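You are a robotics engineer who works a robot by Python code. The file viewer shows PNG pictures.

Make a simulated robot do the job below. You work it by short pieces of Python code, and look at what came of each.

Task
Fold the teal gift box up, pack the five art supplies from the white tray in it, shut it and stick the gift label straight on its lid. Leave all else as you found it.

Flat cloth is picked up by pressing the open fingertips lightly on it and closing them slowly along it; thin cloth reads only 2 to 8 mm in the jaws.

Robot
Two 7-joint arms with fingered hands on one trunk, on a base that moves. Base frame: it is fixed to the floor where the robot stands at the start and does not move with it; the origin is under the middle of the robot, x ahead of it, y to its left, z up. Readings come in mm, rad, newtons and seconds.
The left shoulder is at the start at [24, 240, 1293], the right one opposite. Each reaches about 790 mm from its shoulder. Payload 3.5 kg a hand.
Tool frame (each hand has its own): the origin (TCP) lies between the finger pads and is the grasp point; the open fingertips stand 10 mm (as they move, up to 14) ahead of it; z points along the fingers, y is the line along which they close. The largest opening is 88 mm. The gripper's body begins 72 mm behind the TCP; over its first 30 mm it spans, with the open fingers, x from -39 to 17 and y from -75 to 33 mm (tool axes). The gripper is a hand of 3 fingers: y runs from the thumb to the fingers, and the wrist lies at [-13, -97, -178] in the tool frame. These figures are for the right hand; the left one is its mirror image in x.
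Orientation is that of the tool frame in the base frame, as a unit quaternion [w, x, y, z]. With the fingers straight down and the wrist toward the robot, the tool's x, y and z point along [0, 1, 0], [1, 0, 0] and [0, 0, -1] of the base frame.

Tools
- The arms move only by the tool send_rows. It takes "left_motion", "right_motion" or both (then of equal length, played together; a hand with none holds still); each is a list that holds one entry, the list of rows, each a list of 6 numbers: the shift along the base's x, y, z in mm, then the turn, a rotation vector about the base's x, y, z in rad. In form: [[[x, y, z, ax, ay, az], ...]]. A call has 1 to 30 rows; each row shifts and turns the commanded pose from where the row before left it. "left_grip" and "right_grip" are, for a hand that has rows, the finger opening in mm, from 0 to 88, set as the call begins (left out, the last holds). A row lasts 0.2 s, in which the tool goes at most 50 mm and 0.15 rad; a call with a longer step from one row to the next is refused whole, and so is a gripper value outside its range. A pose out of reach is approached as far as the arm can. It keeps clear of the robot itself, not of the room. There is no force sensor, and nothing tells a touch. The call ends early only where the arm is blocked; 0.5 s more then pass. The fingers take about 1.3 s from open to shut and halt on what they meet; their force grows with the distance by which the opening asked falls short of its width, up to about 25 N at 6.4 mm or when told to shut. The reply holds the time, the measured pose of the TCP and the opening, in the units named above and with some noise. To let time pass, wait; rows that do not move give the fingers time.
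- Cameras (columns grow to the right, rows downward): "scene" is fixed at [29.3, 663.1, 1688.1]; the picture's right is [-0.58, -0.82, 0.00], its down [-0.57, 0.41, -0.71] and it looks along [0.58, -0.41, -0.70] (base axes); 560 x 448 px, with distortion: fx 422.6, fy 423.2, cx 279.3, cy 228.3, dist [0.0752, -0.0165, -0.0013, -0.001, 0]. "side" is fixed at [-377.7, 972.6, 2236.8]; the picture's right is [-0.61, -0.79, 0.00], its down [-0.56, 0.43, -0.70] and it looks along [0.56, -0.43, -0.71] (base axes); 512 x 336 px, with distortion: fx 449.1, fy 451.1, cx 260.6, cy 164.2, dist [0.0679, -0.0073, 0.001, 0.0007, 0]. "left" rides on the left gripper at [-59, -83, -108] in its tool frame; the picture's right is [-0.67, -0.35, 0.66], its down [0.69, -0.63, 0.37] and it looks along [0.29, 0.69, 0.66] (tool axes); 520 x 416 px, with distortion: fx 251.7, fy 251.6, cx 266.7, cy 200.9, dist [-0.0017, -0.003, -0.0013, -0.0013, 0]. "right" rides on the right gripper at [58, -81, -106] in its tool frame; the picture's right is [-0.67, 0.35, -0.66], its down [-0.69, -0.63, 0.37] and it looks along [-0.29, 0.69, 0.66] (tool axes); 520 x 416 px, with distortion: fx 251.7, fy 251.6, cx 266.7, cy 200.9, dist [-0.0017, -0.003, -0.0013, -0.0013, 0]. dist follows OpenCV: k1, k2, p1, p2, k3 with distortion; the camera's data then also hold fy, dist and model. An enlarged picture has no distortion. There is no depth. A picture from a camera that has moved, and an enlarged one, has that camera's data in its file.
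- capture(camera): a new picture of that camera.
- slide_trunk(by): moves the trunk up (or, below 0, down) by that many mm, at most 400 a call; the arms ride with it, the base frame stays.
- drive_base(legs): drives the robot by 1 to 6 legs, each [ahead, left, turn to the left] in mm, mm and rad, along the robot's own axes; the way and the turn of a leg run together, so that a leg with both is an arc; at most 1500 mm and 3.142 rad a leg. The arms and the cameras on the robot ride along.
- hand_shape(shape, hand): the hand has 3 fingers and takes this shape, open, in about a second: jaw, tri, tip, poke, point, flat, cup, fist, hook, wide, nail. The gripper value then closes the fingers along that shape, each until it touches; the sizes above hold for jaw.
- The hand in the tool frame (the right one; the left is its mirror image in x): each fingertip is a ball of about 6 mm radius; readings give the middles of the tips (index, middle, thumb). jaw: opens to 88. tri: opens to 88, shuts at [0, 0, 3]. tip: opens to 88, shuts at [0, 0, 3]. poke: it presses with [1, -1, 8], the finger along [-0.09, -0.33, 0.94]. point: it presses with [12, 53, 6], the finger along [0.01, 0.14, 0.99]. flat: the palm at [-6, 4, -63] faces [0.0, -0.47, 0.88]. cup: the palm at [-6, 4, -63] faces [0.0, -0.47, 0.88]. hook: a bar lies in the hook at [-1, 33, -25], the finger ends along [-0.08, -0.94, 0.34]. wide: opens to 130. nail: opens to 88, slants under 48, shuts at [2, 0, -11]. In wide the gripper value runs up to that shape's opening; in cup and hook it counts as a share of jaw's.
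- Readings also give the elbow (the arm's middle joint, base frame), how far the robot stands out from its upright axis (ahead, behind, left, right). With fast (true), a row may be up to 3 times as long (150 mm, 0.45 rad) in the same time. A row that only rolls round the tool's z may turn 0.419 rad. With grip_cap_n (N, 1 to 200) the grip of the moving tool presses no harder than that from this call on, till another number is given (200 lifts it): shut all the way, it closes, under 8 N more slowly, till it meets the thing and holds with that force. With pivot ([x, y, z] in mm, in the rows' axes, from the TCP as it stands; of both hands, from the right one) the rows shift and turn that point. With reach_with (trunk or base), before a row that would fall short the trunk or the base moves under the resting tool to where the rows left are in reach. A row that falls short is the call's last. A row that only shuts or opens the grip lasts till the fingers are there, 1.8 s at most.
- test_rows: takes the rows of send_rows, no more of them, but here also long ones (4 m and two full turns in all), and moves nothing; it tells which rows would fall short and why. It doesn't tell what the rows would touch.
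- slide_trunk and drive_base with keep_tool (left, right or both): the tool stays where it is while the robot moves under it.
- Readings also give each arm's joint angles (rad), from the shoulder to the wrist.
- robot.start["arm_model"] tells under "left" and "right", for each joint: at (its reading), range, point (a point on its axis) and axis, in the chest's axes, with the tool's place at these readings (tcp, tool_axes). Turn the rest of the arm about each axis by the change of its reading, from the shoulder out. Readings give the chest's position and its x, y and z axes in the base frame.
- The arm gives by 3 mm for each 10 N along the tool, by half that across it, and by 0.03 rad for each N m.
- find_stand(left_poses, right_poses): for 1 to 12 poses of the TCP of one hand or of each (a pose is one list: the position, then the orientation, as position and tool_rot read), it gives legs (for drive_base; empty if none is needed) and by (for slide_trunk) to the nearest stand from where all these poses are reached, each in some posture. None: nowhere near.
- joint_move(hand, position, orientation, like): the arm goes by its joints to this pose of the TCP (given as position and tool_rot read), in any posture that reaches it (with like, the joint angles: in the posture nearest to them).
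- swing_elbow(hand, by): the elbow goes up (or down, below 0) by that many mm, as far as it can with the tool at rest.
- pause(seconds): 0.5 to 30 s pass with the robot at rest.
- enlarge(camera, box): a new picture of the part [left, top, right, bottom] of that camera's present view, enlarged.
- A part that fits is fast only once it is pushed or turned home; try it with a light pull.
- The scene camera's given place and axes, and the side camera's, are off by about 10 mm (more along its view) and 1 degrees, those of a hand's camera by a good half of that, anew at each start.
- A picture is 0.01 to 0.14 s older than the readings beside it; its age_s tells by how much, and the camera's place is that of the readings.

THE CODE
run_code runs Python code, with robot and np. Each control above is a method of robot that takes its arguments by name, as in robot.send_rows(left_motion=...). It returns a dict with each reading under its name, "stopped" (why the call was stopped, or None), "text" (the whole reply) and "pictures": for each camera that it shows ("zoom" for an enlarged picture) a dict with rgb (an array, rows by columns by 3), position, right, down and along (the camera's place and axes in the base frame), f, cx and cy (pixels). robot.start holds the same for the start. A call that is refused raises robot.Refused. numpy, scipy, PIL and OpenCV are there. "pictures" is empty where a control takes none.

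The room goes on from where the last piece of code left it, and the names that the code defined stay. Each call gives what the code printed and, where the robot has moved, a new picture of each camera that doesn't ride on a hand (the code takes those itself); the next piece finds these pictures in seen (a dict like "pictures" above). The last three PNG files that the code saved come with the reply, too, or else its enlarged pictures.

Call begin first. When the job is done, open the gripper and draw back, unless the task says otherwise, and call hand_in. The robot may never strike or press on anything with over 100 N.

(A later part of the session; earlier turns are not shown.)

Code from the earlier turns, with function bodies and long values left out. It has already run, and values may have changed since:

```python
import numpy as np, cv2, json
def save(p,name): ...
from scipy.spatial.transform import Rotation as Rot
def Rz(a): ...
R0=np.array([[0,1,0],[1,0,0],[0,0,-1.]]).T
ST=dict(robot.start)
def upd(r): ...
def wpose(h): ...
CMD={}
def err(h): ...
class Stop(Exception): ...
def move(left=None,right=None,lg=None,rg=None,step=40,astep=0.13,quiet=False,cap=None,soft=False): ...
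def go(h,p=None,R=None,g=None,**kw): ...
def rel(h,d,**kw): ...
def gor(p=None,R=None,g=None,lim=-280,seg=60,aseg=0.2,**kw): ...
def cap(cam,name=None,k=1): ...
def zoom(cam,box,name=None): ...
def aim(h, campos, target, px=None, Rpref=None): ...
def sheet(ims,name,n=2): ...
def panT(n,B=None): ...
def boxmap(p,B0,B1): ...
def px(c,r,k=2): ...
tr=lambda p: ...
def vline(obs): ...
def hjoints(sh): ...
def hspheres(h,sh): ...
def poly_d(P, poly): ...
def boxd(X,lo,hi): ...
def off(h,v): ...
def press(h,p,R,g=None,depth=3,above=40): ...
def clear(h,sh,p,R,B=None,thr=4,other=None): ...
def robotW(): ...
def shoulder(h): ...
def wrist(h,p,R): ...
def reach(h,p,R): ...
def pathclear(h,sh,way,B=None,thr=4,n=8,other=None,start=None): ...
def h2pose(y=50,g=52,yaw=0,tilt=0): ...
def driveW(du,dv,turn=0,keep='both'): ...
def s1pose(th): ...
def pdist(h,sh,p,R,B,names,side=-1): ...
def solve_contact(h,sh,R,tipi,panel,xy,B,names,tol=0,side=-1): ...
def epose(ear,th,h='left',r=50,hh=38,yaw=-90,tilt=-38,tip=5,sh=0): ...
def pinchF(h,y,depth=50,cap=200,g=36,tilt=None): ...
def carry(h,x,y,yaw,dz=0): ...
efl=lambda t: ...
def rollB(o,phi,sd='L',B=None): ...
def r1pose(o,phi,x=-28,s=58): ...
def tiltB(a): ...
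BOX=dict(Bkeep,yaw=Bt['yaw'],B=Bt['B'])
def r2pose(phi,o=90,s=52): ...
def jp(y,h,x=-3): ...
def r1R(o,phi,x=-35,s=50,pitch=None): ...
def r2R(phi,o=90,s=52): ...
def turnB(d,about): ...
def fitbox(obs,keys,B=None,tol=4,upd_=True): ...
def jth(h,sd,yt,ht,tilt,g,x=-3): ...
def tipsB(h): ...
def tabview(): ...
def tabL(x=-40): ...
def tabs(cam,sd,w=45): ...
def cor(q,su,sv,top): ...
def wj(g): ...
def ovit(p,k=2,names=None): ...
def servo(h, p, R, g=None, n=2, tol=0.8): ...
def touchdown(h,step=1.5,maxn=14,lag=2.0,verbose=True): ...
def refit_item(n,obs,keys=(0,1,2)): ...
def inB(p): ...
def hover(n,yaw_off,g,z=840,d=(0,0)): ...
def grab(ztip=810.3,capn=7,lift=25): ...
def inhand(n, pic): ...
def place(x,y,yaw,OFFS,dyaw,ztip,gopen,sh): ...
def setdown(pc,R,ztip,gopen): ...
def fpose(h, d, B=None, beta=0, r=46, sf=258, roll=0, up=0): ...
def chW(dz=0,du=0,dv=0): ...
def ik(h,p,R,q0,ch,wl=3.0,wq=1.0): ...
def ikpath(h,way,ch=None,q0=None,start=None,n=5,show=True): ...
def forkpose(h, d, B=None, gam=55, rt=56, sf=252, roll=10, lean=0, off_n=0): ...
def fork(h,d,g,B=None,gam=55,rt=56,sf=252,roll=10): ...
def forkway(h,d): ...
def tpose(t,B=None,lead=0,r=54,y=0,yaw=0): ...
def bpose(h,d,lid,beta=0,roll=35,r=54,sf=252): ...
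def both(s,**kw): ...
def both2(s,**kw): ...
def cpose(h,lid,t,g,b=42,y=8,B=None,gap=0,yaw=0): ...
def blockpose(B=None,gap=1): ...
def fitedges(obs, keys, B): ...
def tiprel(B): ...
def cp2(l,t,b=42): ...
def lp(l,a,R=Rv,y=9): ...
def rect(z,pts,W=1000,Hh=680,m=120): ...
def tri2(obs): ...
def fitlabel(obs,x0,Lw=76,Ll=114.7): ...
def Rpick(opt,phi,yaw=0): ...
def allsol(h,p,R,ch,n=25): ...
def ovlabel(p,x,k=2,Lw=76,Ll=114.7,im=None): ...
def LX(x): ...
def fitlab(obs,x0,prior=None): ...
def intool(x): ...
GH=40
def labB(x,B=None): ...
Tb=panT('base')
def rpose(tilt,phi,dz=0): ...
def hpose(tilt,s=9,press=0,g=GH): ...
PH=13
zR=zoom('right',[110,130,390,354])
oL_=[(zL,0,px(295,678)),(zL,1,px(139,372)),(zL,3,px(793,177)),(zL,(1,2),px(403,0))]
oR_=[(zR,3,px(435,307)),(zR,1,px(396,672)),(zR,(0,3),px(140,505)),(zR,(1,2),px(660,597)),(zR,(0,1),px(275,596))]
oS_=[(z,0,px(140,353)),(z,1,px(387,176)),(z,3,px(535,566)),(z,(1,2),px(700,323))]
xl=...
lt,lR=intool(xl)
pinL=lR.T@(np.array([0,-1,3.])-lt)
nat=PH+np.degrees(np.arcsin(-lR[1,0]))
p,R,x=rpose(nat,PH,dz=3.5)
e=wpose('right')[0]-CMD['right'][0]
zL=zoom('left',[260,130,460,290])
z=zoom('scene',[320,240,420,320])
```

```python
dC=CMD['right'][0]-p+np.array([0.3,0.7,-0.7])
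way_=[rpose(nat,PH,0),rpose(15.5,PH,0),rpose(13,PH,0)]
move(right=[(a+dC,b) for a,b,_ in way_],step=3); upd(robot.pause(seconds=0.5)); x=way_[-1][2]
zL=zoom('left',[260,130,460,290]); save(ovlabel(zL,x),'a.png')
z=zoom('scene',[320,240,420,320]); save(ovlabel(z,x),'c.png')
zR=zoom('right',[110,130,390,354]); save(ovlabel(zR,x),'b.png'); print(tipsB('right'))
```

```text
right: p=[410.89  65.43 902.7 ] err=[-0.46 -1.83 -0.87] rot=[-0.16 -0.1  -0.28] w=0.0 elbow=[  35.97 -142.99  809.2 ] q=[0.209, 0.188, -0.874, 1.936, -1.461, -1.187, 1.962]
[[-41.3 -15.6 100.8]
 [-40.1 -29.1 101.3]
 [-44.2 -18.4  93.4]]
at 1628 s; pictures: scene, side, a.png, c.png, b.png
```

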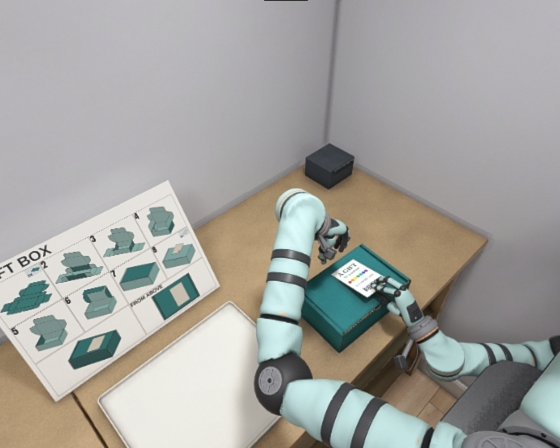

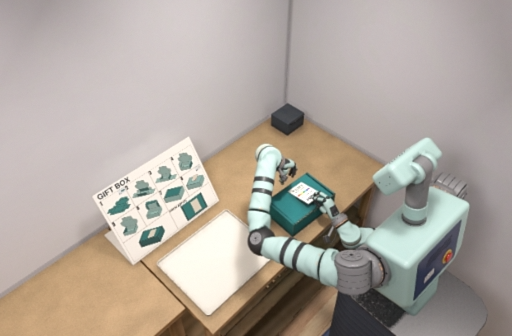

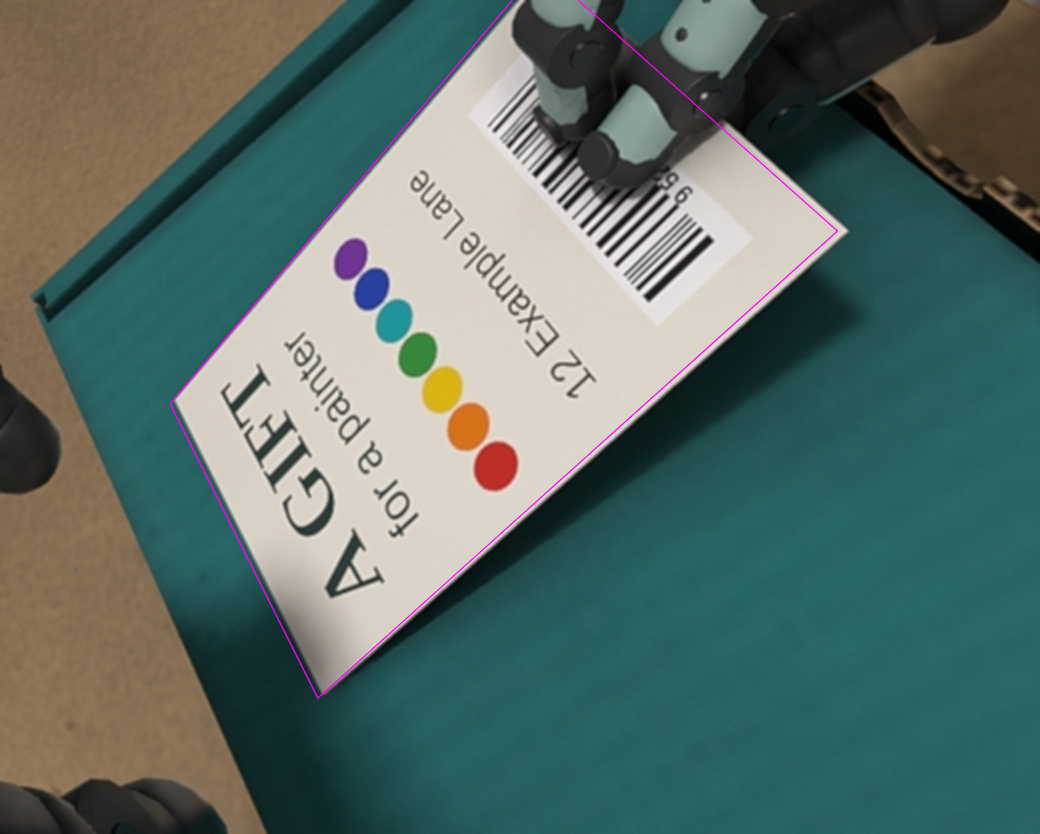

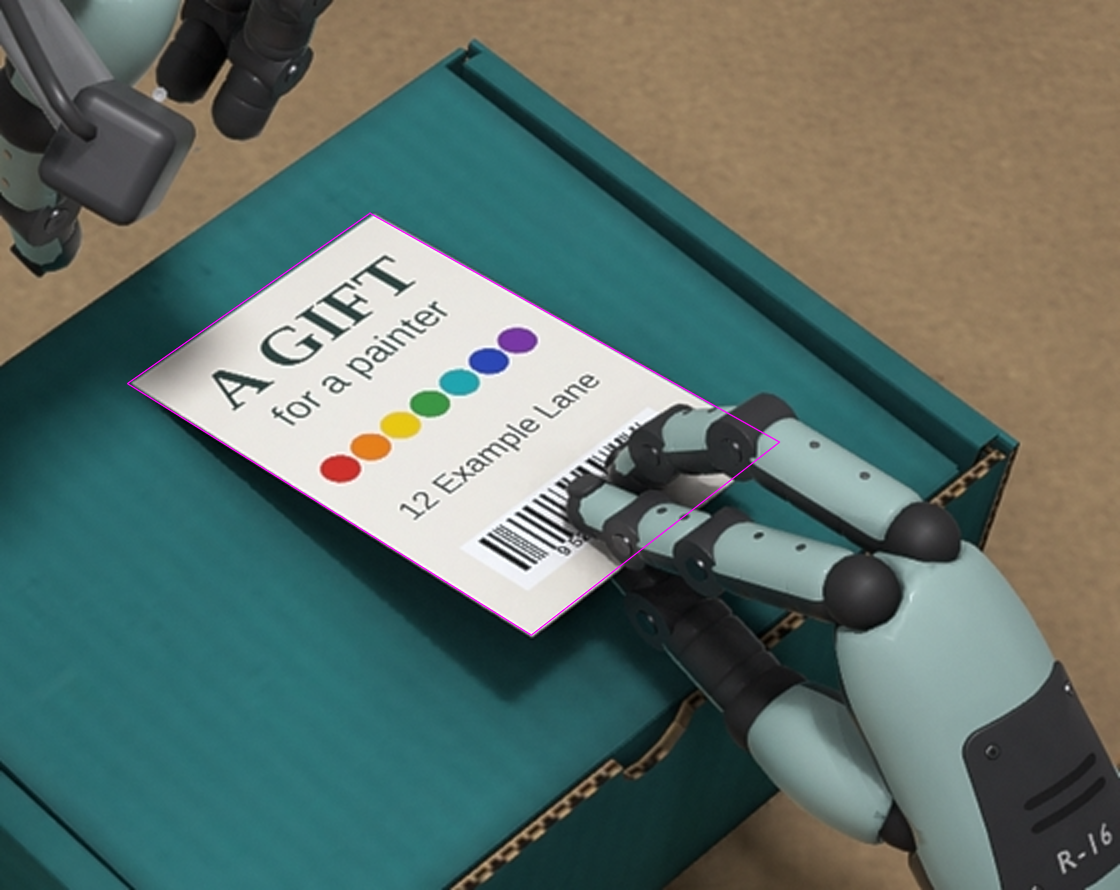

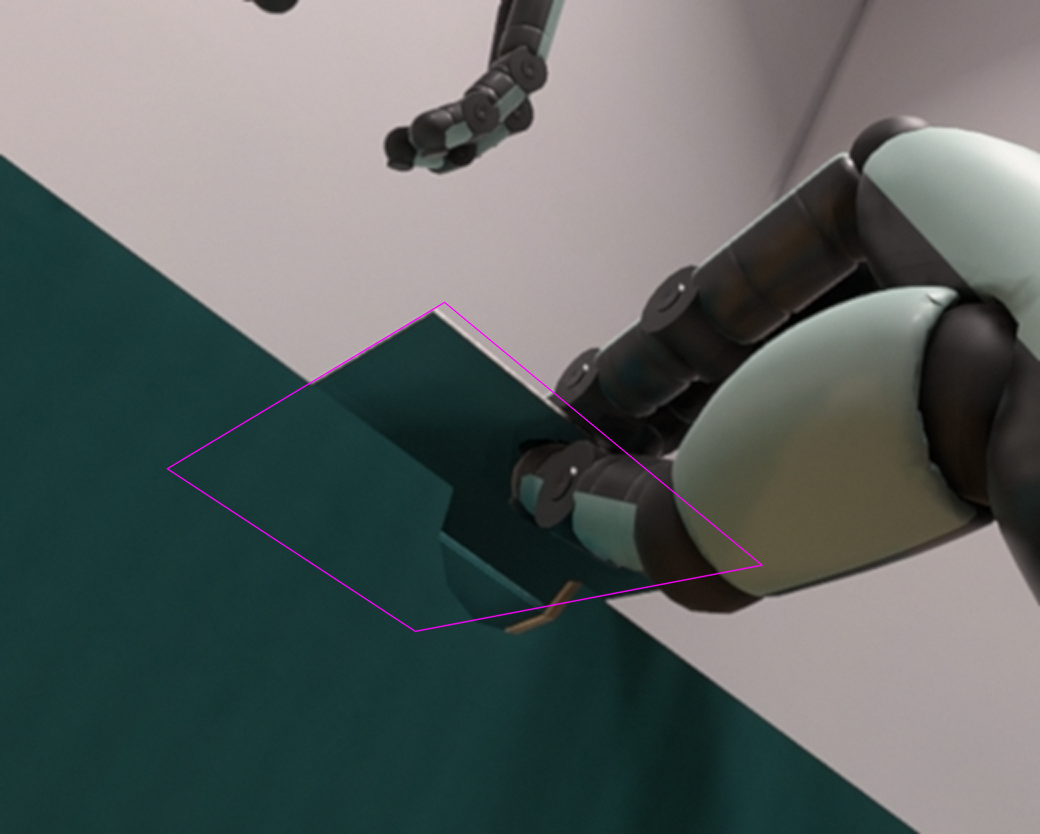

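```python
p,R=hpose(12.7,s=9)
print(pathclear('left',GH,[(p+[0,0,20],R)],thr=10,other=(0,)+CMD['right']))
go('left',p+[0,0,20],R,step=25,quiet=True); servo('left',p+[0,0,5],R)
print(tipsB('left'))
zL=zoom('left',[200,130,460,340]); save(ovlabel(zL,x),'a.png')
z=zoom('scene',[320,240,420,320]); save(ovlabel(z,x),'c.png')
```

```text
{}
servo left [508.9  56.6 894. ] [ 1.7 -1.1 -1. ]
[[ 51.6 -47.3  88. ]
 [ 66.3 -45.9  87.2]
 [ 51.4   5.2  89.5]]
at 1633 s; pictures: scene, side, a.png, c.png
```

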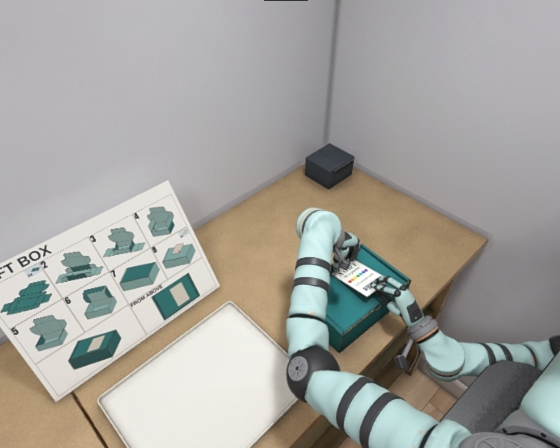

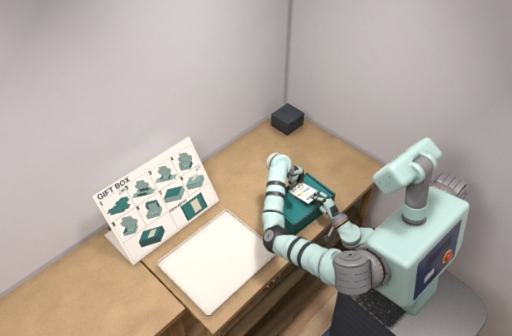

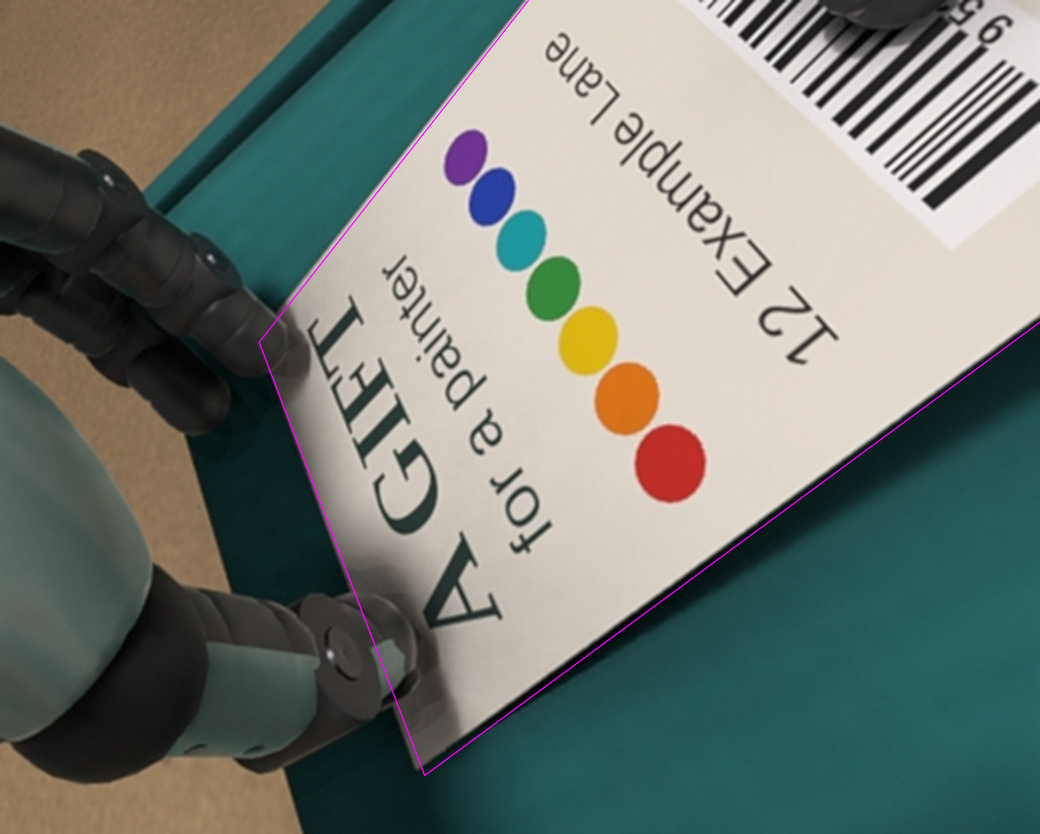

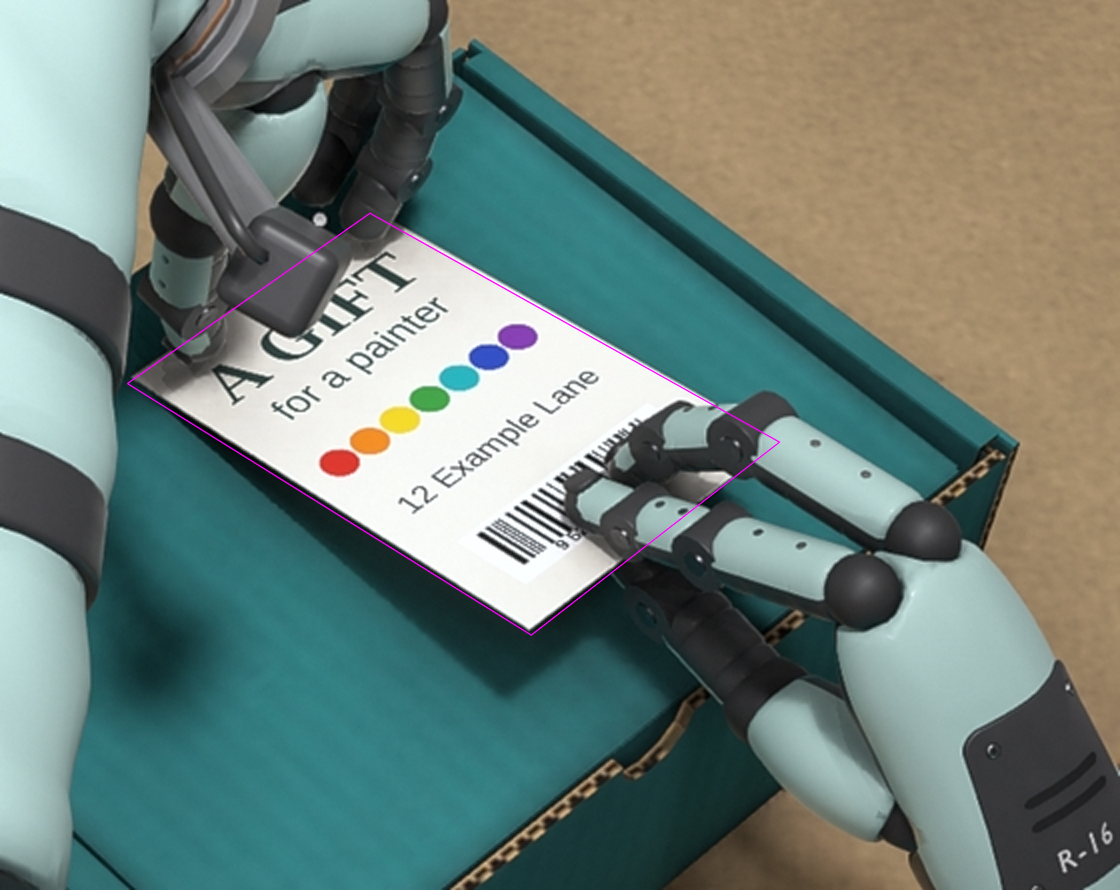

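```python
rel('left',[-3,0.8,0],quiet=True); rel('left',[0,0,-7],step=2.5); upd(robot.pause(seconds=0.5)); print(tipsB('left'),ST['left_fingertips'])
zL=zoom('left',[200,130,460,340]); save(ovlabel(zL,x),'a.png')
z=zoom('scene',[320,240,420,320]); save(ovlabel(z,x),'c.png')
```

```text
left: p=[504.44  59.01 891.8 ] err=[-1.17  0.37  6.81] rot=[-0.   -0.   -0.32] w=40.1 elbow=[ 333.32  365.76 1002.3 ] q=[1.255, 0.353, -0.681, 1.279, 1.784, -1.604, -0.119]
[[ 47.2 -45.2  86.2]
 [ 61.9 -43.9  85.4]
 [ 48.1   6.8  85.6]] [[-5.1, 25.6, 2.9], [9.6, 25.6, 3.8], [0.4, -26.1, 3.7]]
at 1635 s; pictures: scene, side, a.png, c.png
```

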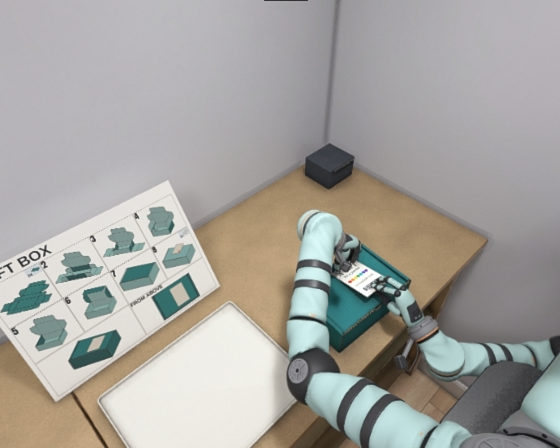

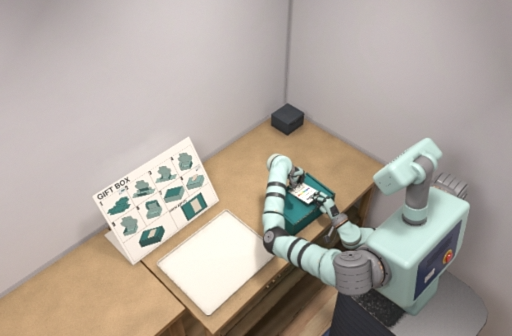

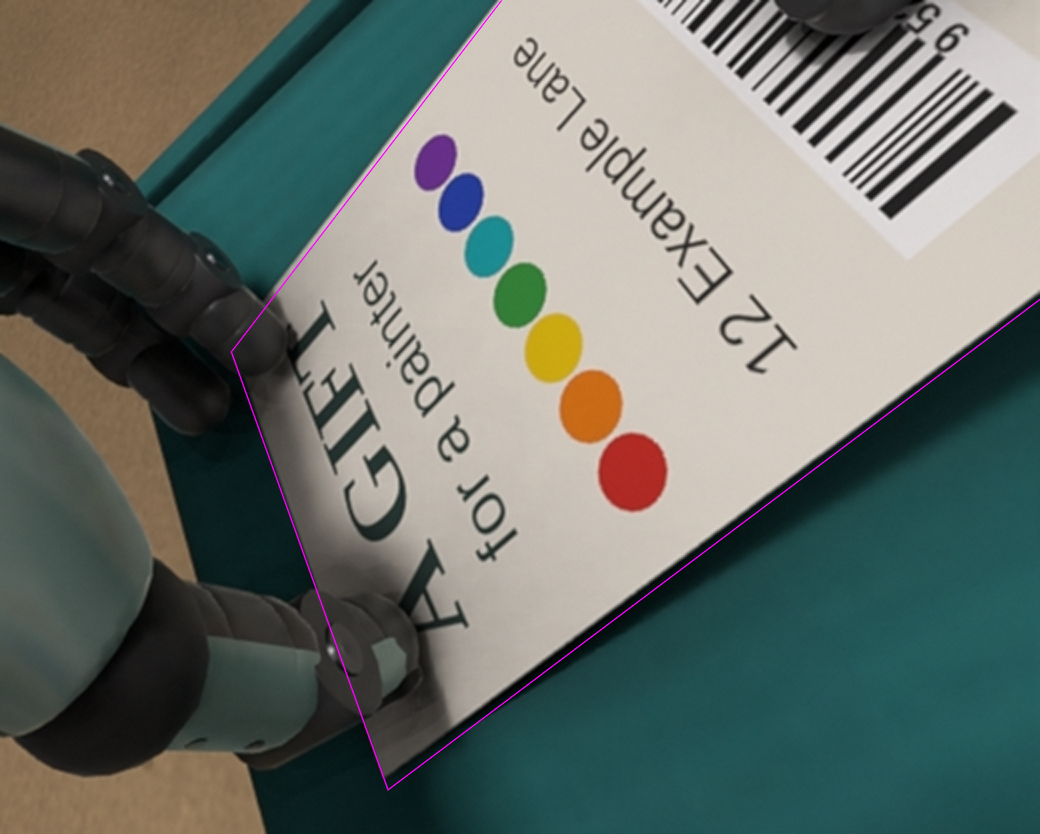

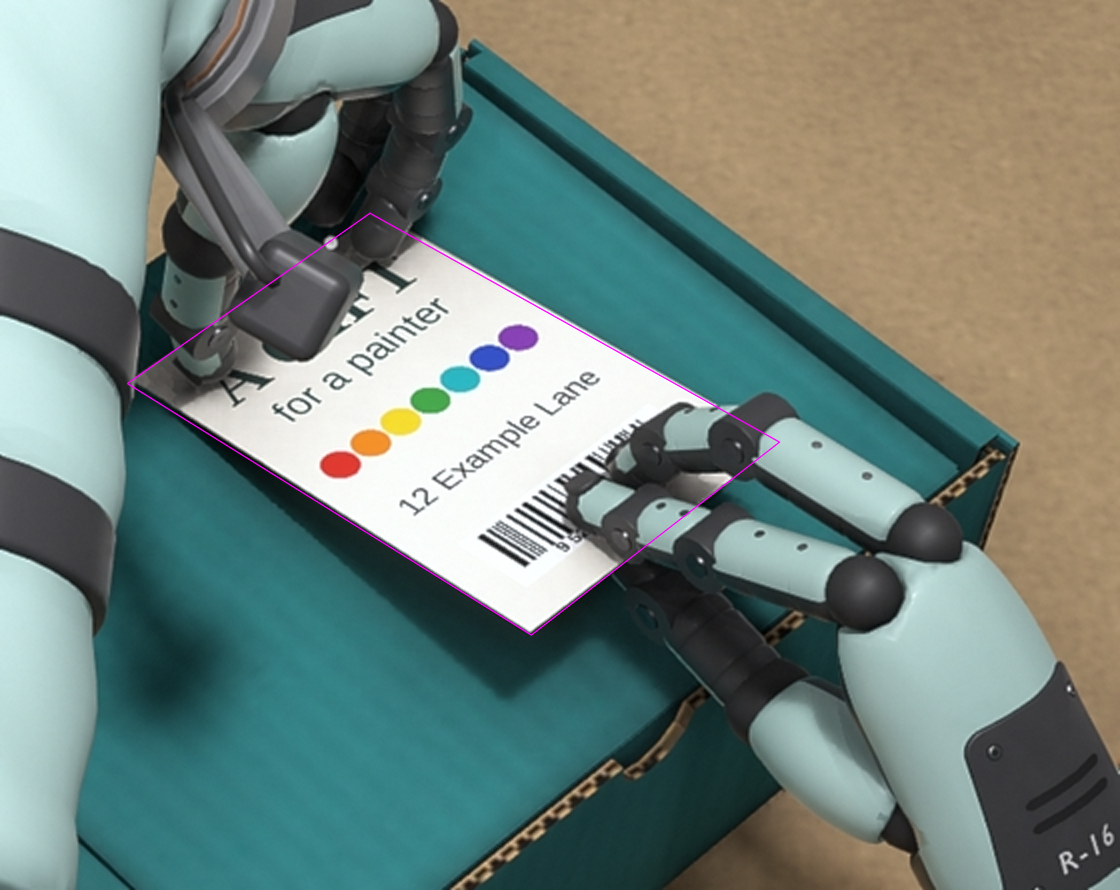

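```python
exb=Tb[:3,0]
p,R=CMD['right']
go('right',p+[0,0,4],R,g=11,step=1.5,cap=7); upd(robot.pause(seconds=0.5)); print(tipsB('right'))
ims=[ovlabel(zoom('scene',[320,240,420,320]),x,k=1)]
for d in (9,9,14):
    rel('right',-exb*d,step=2.5,quiet=True); upd(robot.pause(seconds=0.5)); print(tipsB('right')[2],tipsB('left')[:,2])
    ims.append(ovlabel(zoom('scene',[320,240,420,320]),x,k=1))
sheet(ims,'a.png',2)
xf=rpose(-1.3,PH,0)[2]
zL=zoom('left',[200,100,500,340]); save(ovlabel(zL,xf),'b.png')
```

```text
right: p=[409.34  67.09 906.8 ] err=[-2.02 -0.17 -0.77] rot=[-0.13  0.01 -0.17] w=12.4 elbow=[  38.44 -145.3   809.7 ] q=[0.211, 0.185, -0.871, 1.948, -1.452, -1.18, 1.941]
[[-40.7 -14.  114.9]
 [-40.1 -28.2 113.4]
 [-47.2 -17.   88.6]]
[-53.6 -18.3  88.1] [82.6 82.8 83.7]
[-61.8 -19.5  92.5] [81.6 81.6 82.9]
[-76.2 -19.4  92.6] [81.6 82.3 82.9]
at 1642 s; pictures: scene, side, a.png, b.png
```

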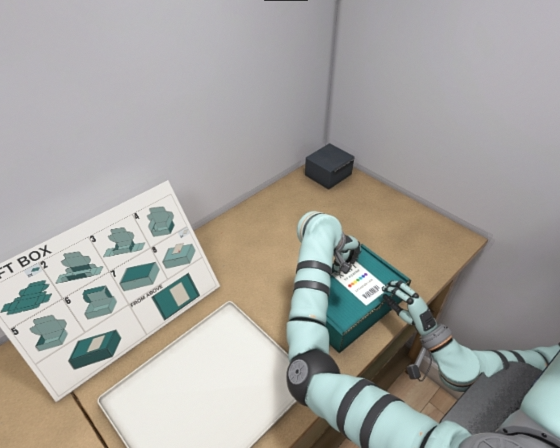

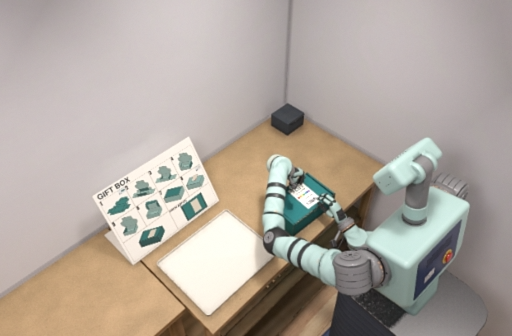

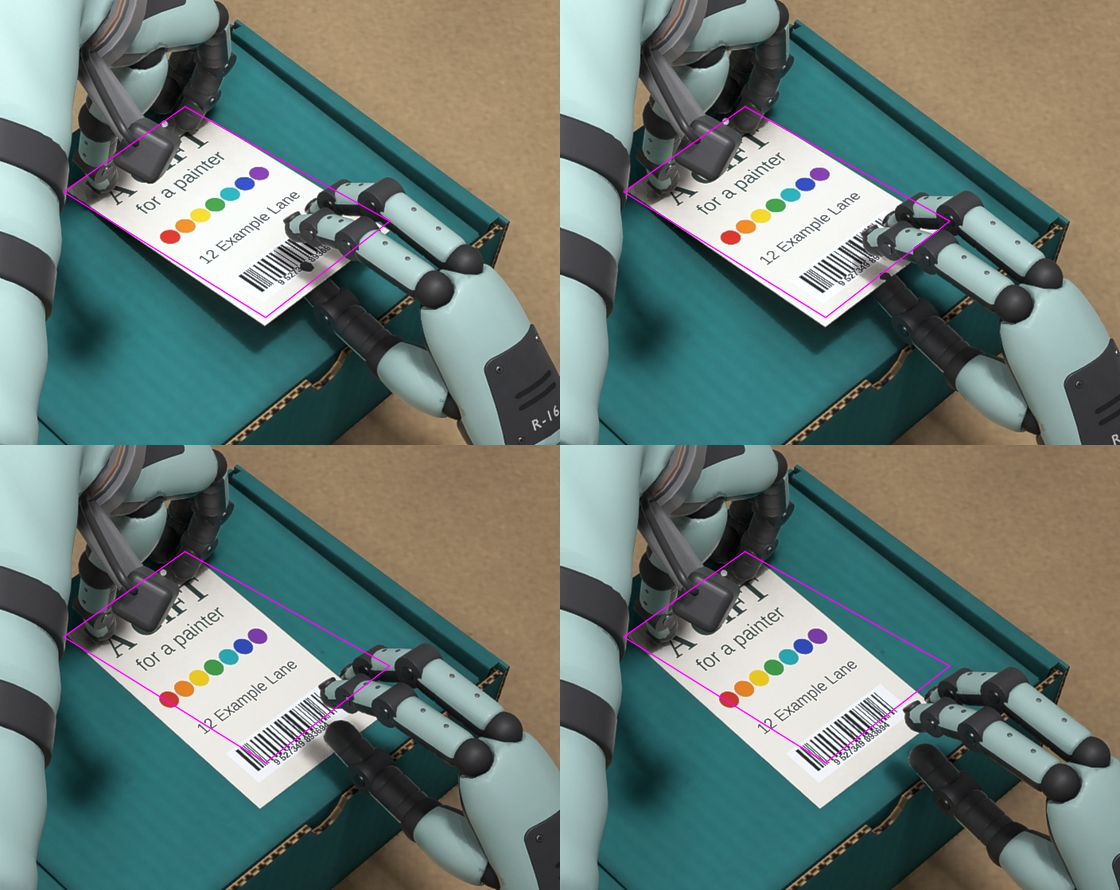

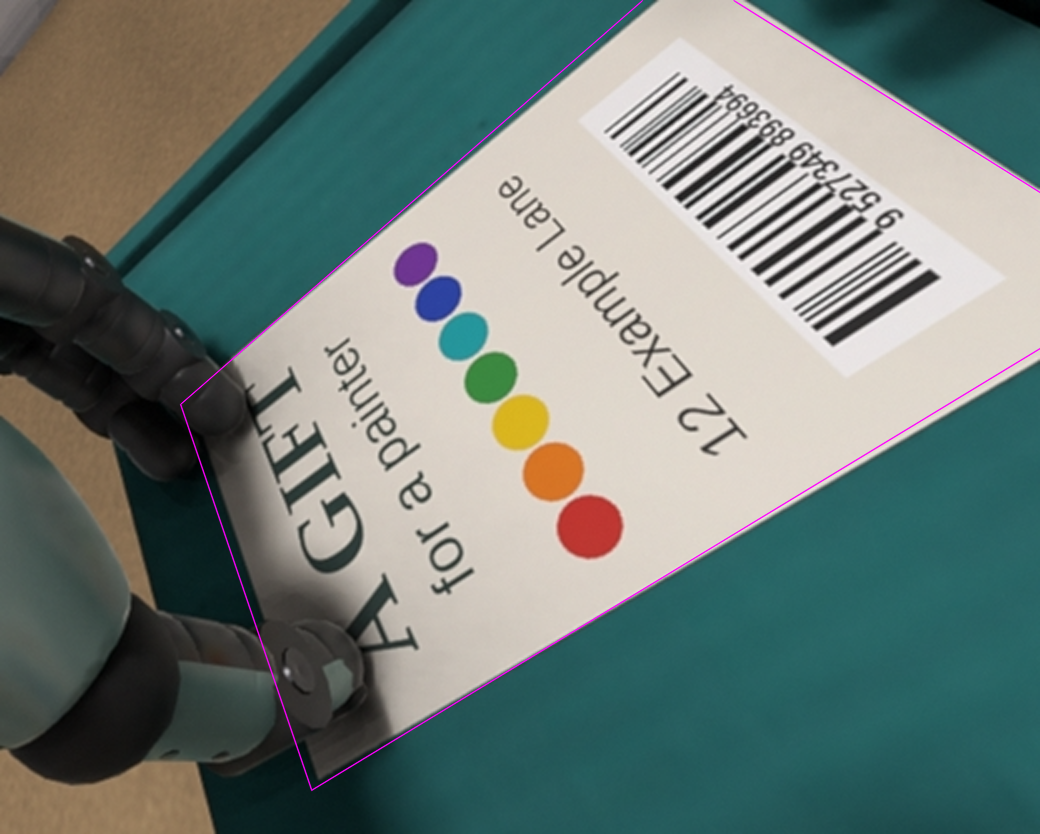

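```python
p,R=CMD['right']
gor(p-exb*25+[0,0,25],R,step=15)
pv,Rv2=aim('right',np.array([400,-130,1060.]),(455,65,878),px=(140,140),Rpref=Rz(50)@R0)
wr=[(np.array([400,-70,960.]),Rz(10)@Rpick(1,40)),(pv,Rv2)]
print(pv,pathclear('right',12,wr,thr=15,other=(GH,)+CMD['left'])); ikpath('right',wr,start=CMD['right'])
pl,Rl=CMD['left']; J=hjoints(GH); mid=(off('left',J[5])+off('left',J[2]))/2
print(inB(pl+Rl@mid))
```

```text
right: p=[355.73  70.01 932.3 ] err=[ 1.22 -1.52 -0.27] rot=[-0.13 -0.11 -0.06] w=12.6 elbow=[   5.4  -149.38  811.1 ] q=[0.112, 0.208, -0.983, 2.121, -1.475, -1.227, 1.831]
[508.4  -77.3  949.55] {}
   right [400. -70. 960.] e10.3 [ 0.02 -0.04 -0.    2.51  0.58 -0.99  0.01] elb [  -8. -101.  810.] reach 226
   right [508. -77. 950.] e0.0 [ 0.87  0.62 -0.06  1.65  1.84 -1.9   0.25] elb [ 231. -259.  948.] reach 441
[ 48.4 -19.2  79. ]
at 1644 s; pictures: scene, side
```

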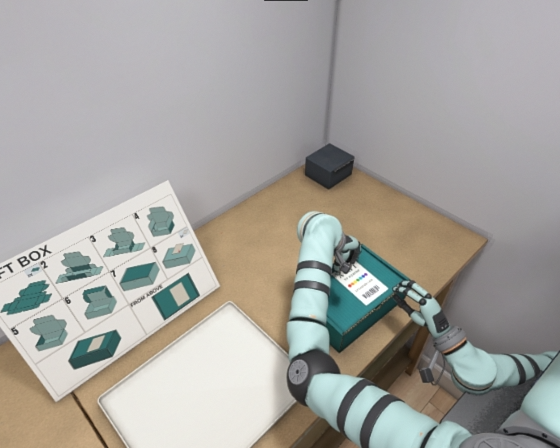

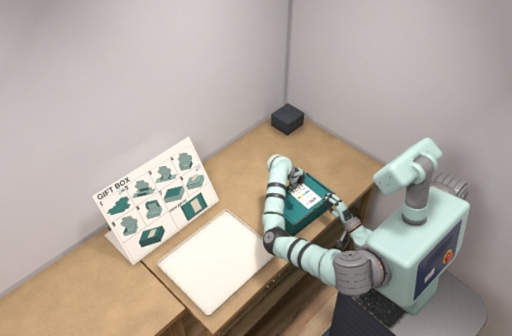

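```python
wr=[(np.array([400,45,975.]),R),(np.array([470,-100,985.]),Rz(-2)@Rpick(1,25)),(np.array([520,-130,985.]),Rz(15)@Rpick(1,55))]
print(pathclear('right',12,wr,thr=15,other=(GH,)+CMD['left'])); o=ikpath('right',wr,start=CMD['right'])
if max(e for _,e in o)>1: raise Stop('ik')
for w in wr: gor(*w,lim=-290)
def presspt(xb,yb,depth=5.0,R=Rl):
    zs=75.0-(76.75-xb)*np.tan(np.radians(1.5))+1+7.0
    c=Tb[:3,:3]@np.array([xb,yb,zs])+Tb[:3,3]
    p=c-R@mid; up=p+[0,0,9]
    go('left',CMD['left'][0]+[0,0,up[2]-CMD['left'][0][2]],R,step=6,quiet=True); go('left',up,R,step=20,quiet=True)
    go('left',p-[0,0,depth],R,step=4,quiet=True); upd(robot.pause(seconds=1.2)); print((xb,yb),'err',err('left')[0],tipsB('left').tolist())
presspt(12,-20)
z=zoom('scene',[320,240,420,320]); save(ovlabel(z,xf),'c.png')
```

```text
{}
   right [400.  45. 975.] e0.0 [ 0.17  0.17 -0.8   2.19 -1.33 -1.04  1.63] elb [  29. -143.  811.] reach 319
   right [ 470. -100.  985.] e0.0 [ 0.24  0.53 -0.31  2.32 -0.45 -0.86  1.24] elb [  57. -257.  849.] reach 288
   right [ 520. -130.  985.] e0.0 [ 0.61  1.09 -0.31  2.12  0.8  -0.96  0.97] elb [ 137. -365.  992.] reach 337
right: p=[399.66  43.72 975.4 ] err=[-0.34 -1.28  0.4 ] rot=[-0.19  0.08 -0.21] w=12.6 elbow=[  38.62 -154.44  813.2 ] q=[0.206, 0.204, -0.826, 2.206, -1.283, -1.105, 1.63]
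right: p=[ 471.5  -102.32  983.3 ] err=[ 1.5  -2.32 -1.7 ] rot=[ 0.13 -0.14  0.01] w=12.6 elbow=[  65.48 -278.27  859.3 ] q=[0.264, 0.611, -0.356, 2.321, -0.466, -0.927, 1.347]
elbow out [  88.03 -312.32  891.1 ]
-> [  64.15 -230.37  836.  ]
elbow out [ 117.28 -300.85  896.5 ]
-> [ 130.65 -187.65  841.  ]
right: p=[ 520.48 -129.92  984.7 ] err=[ 0.48  0.08 -0.3 ] rot=[ 0.17  0.18 -0.15] w=12.6 elbow=[ 156.22 -214.78  864.4 ] q=[0.564, 0.365, 0.178, 2.124, 0.97, -1.484, 0.401]
(12, -20) err [ 1.44 -1.02  4.  ] [[13.4, -46.8, 80.5], [26.8, -44.9, 80.0], [13.5, 5.8, 81.7]]
at 1658 s; pictures: scene, side, c.png
```

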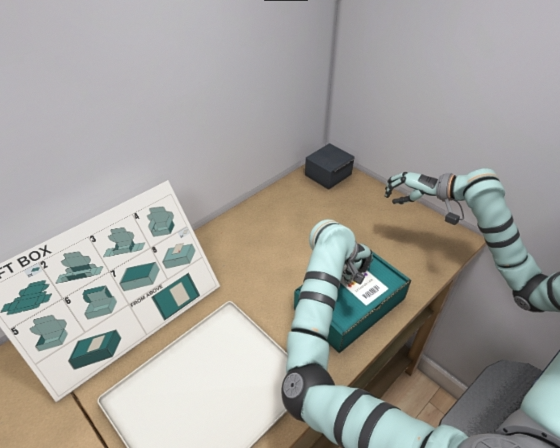

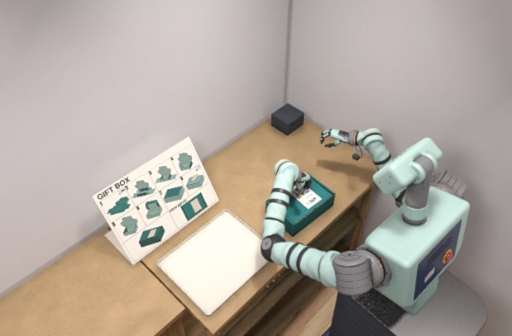

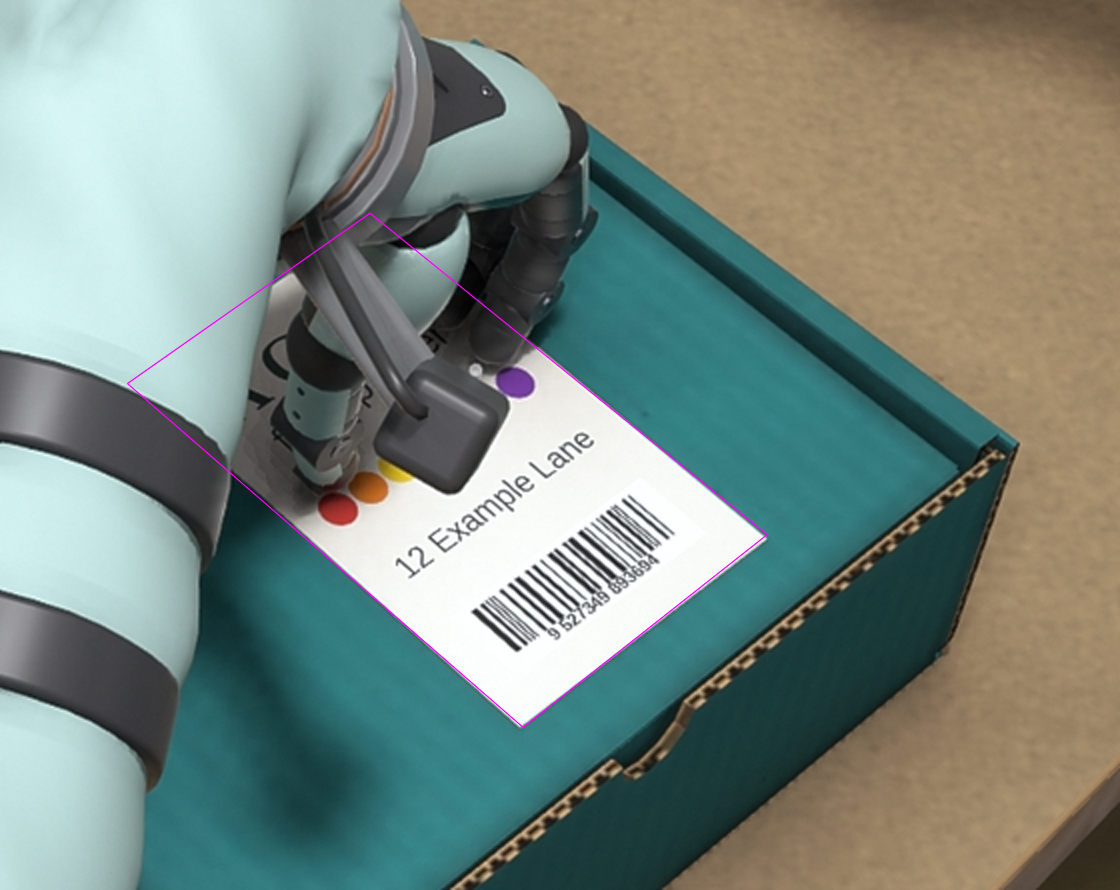

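```python
for xb in(-20,-48,36): presspt(xb,-19.5,depth=6)
rel('left',[0,0,16],quiet=True); go('left',g=10,cap=7,quiet=True); upd(robot.pause(seconds=0.5))
J=hjoints(10); mid=(off('left',J[5])+off('left',J[2]))/2
for xb in(34,-4,-44): presspt(xb,-19.5,depth=5)
rel('left',[0,0,40],step=10)
z=zoom('scene',[320,240,420,320]); save(ovlabel(z,xf),'c.png')
```

```text
(-20, -19.5) err [-0.51 -1.39  4.73] [[-20.4, -46.9, 79.5], [-6.4, -44.9, 79.2], [-20.2, 4.0, 79.7]]
(-48, -19.5) err [-1.54 -1.54  5.17] [[-49.6, -47.1, 79.2], [-35.2, -46.6, 77.9], [-50.0, 5.4, 78.8]]
(36, -19.5) err [-1.   -2.52  4.37] [[35.1, -48.0, 80.5], [49.1, -46.3, 79.7], [35.5, 4.3, 80.1]]
(34, -19.5) err [-1.31 -2.39  4.42] [[31.5, -33.0, 80.5], [45.9, -30.0, 80.5], [33.8, -10.1, 81.3]]
(-4, -19.5) err [-0.3  -2.23  5.11] [[-5.5, -32.8, 80.2], [8.4, -30.4, 79.9], [-2.8, -9.0, 80.8]]
(-44, -19.5) err [-0.81 -1.36  3.86] [[-46.1, -32.0, 77.9], [-32.7, -30.3, 77.8], [-43.4, -8.1, 78.5]]
left: p=[413.17  64.46 919.7 ] err=[-0.28 -1.85 -0.14] rot=[ 0.11 -0.01 -0.32] w=11.0 elbow=[324.99 409.7  995.2 ] q=[1.194, 0.496, -0.75, 1.765, 1.787, -1.632, 0.255]
at 1687 s; pictures: scene, side, c.png
```

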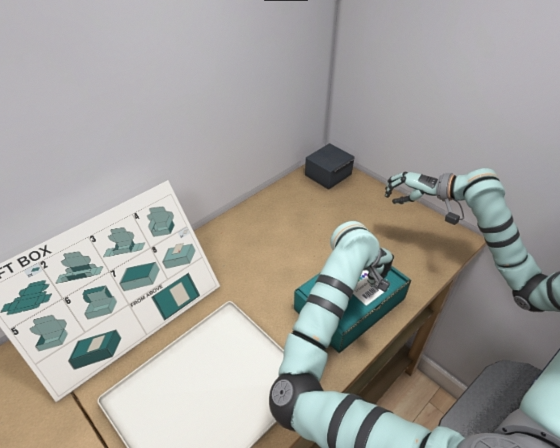

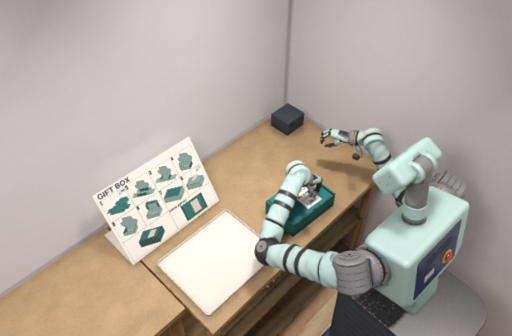

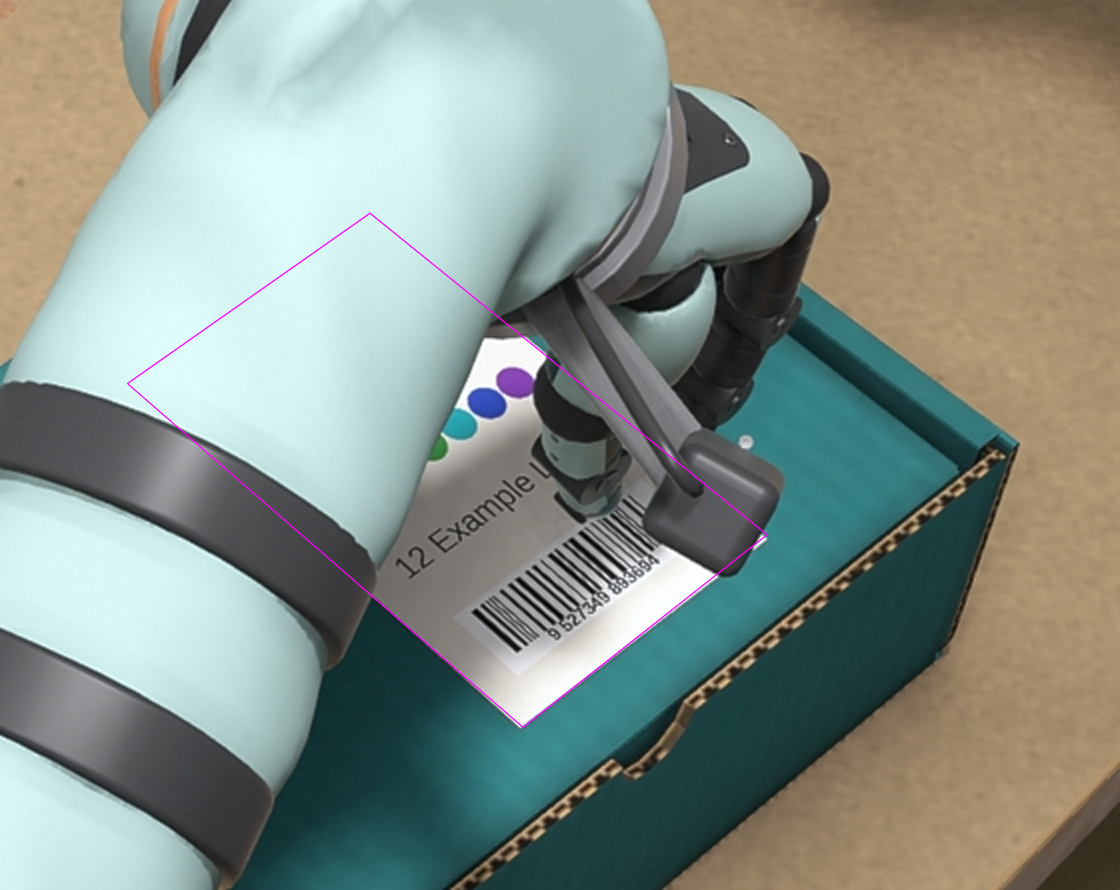

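```python
z0=zoom('scene',[320,240,420,320])
go('left',g=72,cap=200,quiet=True); upd(robot.pause(seconds=0.6))
J=hjoints(72); fo=off('left',(J[5]+J[8])/2)
Rt=Rot.from_rotvec(Tb[:3,0]*np.radians(10)).as_matrix()@Rz(BOX['yaw']-90)@R0
print([(Rt@off('left',J[i]))[2].round(1) for i in(5,8,2)])
c=Tb[:3,:3]@np.array([-25,-32,75-2.6+1+6.3])+Tb[:3,3]; pt=c-Rt@fo
go('left',pt+[0,0,15],Rt,step=15,quiet=True); go('left',pt-[0,0,2.5],Rt,step=3); upd(robot.pause(seconds=0.5)); print(tipsB('left'))
za=zoom('left',[230,110,470,302])
rel('left',Tb[:3,1]*7,step=2); upd(robot.pause(seconds=0.5)); print(tipsB('left'))
zb=zoom('left',[230,110,470,302]); 
rel('left',[0,0,40],step=8)
pv,Rv3=aim('left',np.array([450,200,1130.]),(455,75,878),px=(385,150),Rpref=Rz(-90)@R0); print(pv,pathclear('left',72,[(pv,Rv3)],thr=15))
go('left',pv,Rv3); upd(robot.pause(seconds=0.5))
z=zoom('scene',[320,240,420,320]); sheet([ovlabel(za,xf,k=1),ovlabel(zb,xf,k=1)],'a.png',2); save(ovlabel(z,xf),'c.png')
pL=cap('left'); save(ovlabel(pL,xf),'b.png')
```

```text
[np.float64(-9.4), np.float64(-10.2), np.float64(5.7)]
left: p=[429.24  90.47 891.1 ] err=[-0.77 -1.84  1.07] rot=[-0.11  0.2  -0.31] w=72.0 elbow=[ 329.27  407.91 1003.1 ] q=[1.236, 0.494, -0.815, 1.642, 1.874, -1.761, 0.157]
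[[-33.  -33.9  77.7]
 [-17.9 -33.4  79.1]
 [-26.9  49.   93.2]]
left: p=[429.69  95.86 892.6 ] err=[-0.84 -3.43  2.57] rot=[-0.36 -0.01 -0.22] w=74.3 elbow=[ 328.41  409.57 1007.8 ] q=[1.229, 0.51, -0.808, 1.653, 1.883, -1.759, 0.148]
[[-33.6 -29.7  78. ]
 [-19.6 -30.3  79.3]
 [-27.7  53.3  93.3]]
left: p=[428.92  97.4  932.3 ] err=[-1.61 -1.89  2.27] rot=[ 0.13  0.17 -0.2 ] w=72.9 elbow=[ 337.63  414.69 1035.2 ] q=[1.318, 0.546, -0.806, 1.67, 1.984, -1.799, 0.216]
[ 531.7   143.55 1023.58] {}
left: p=[ 530.88  142.81 1024.4 ] err=[-0.82 -0.74  0.82] rot=[ 0.09  0.1  -0.06] w=72.9 elbow=[ 351.01  414.8  1097.4 ] q=[1.499, 0.618, -0.703, 1.408, 2.014, -1.874, 0.11]
at 1697 s; pictures: scene, side, a.png, c.png, b.png
```

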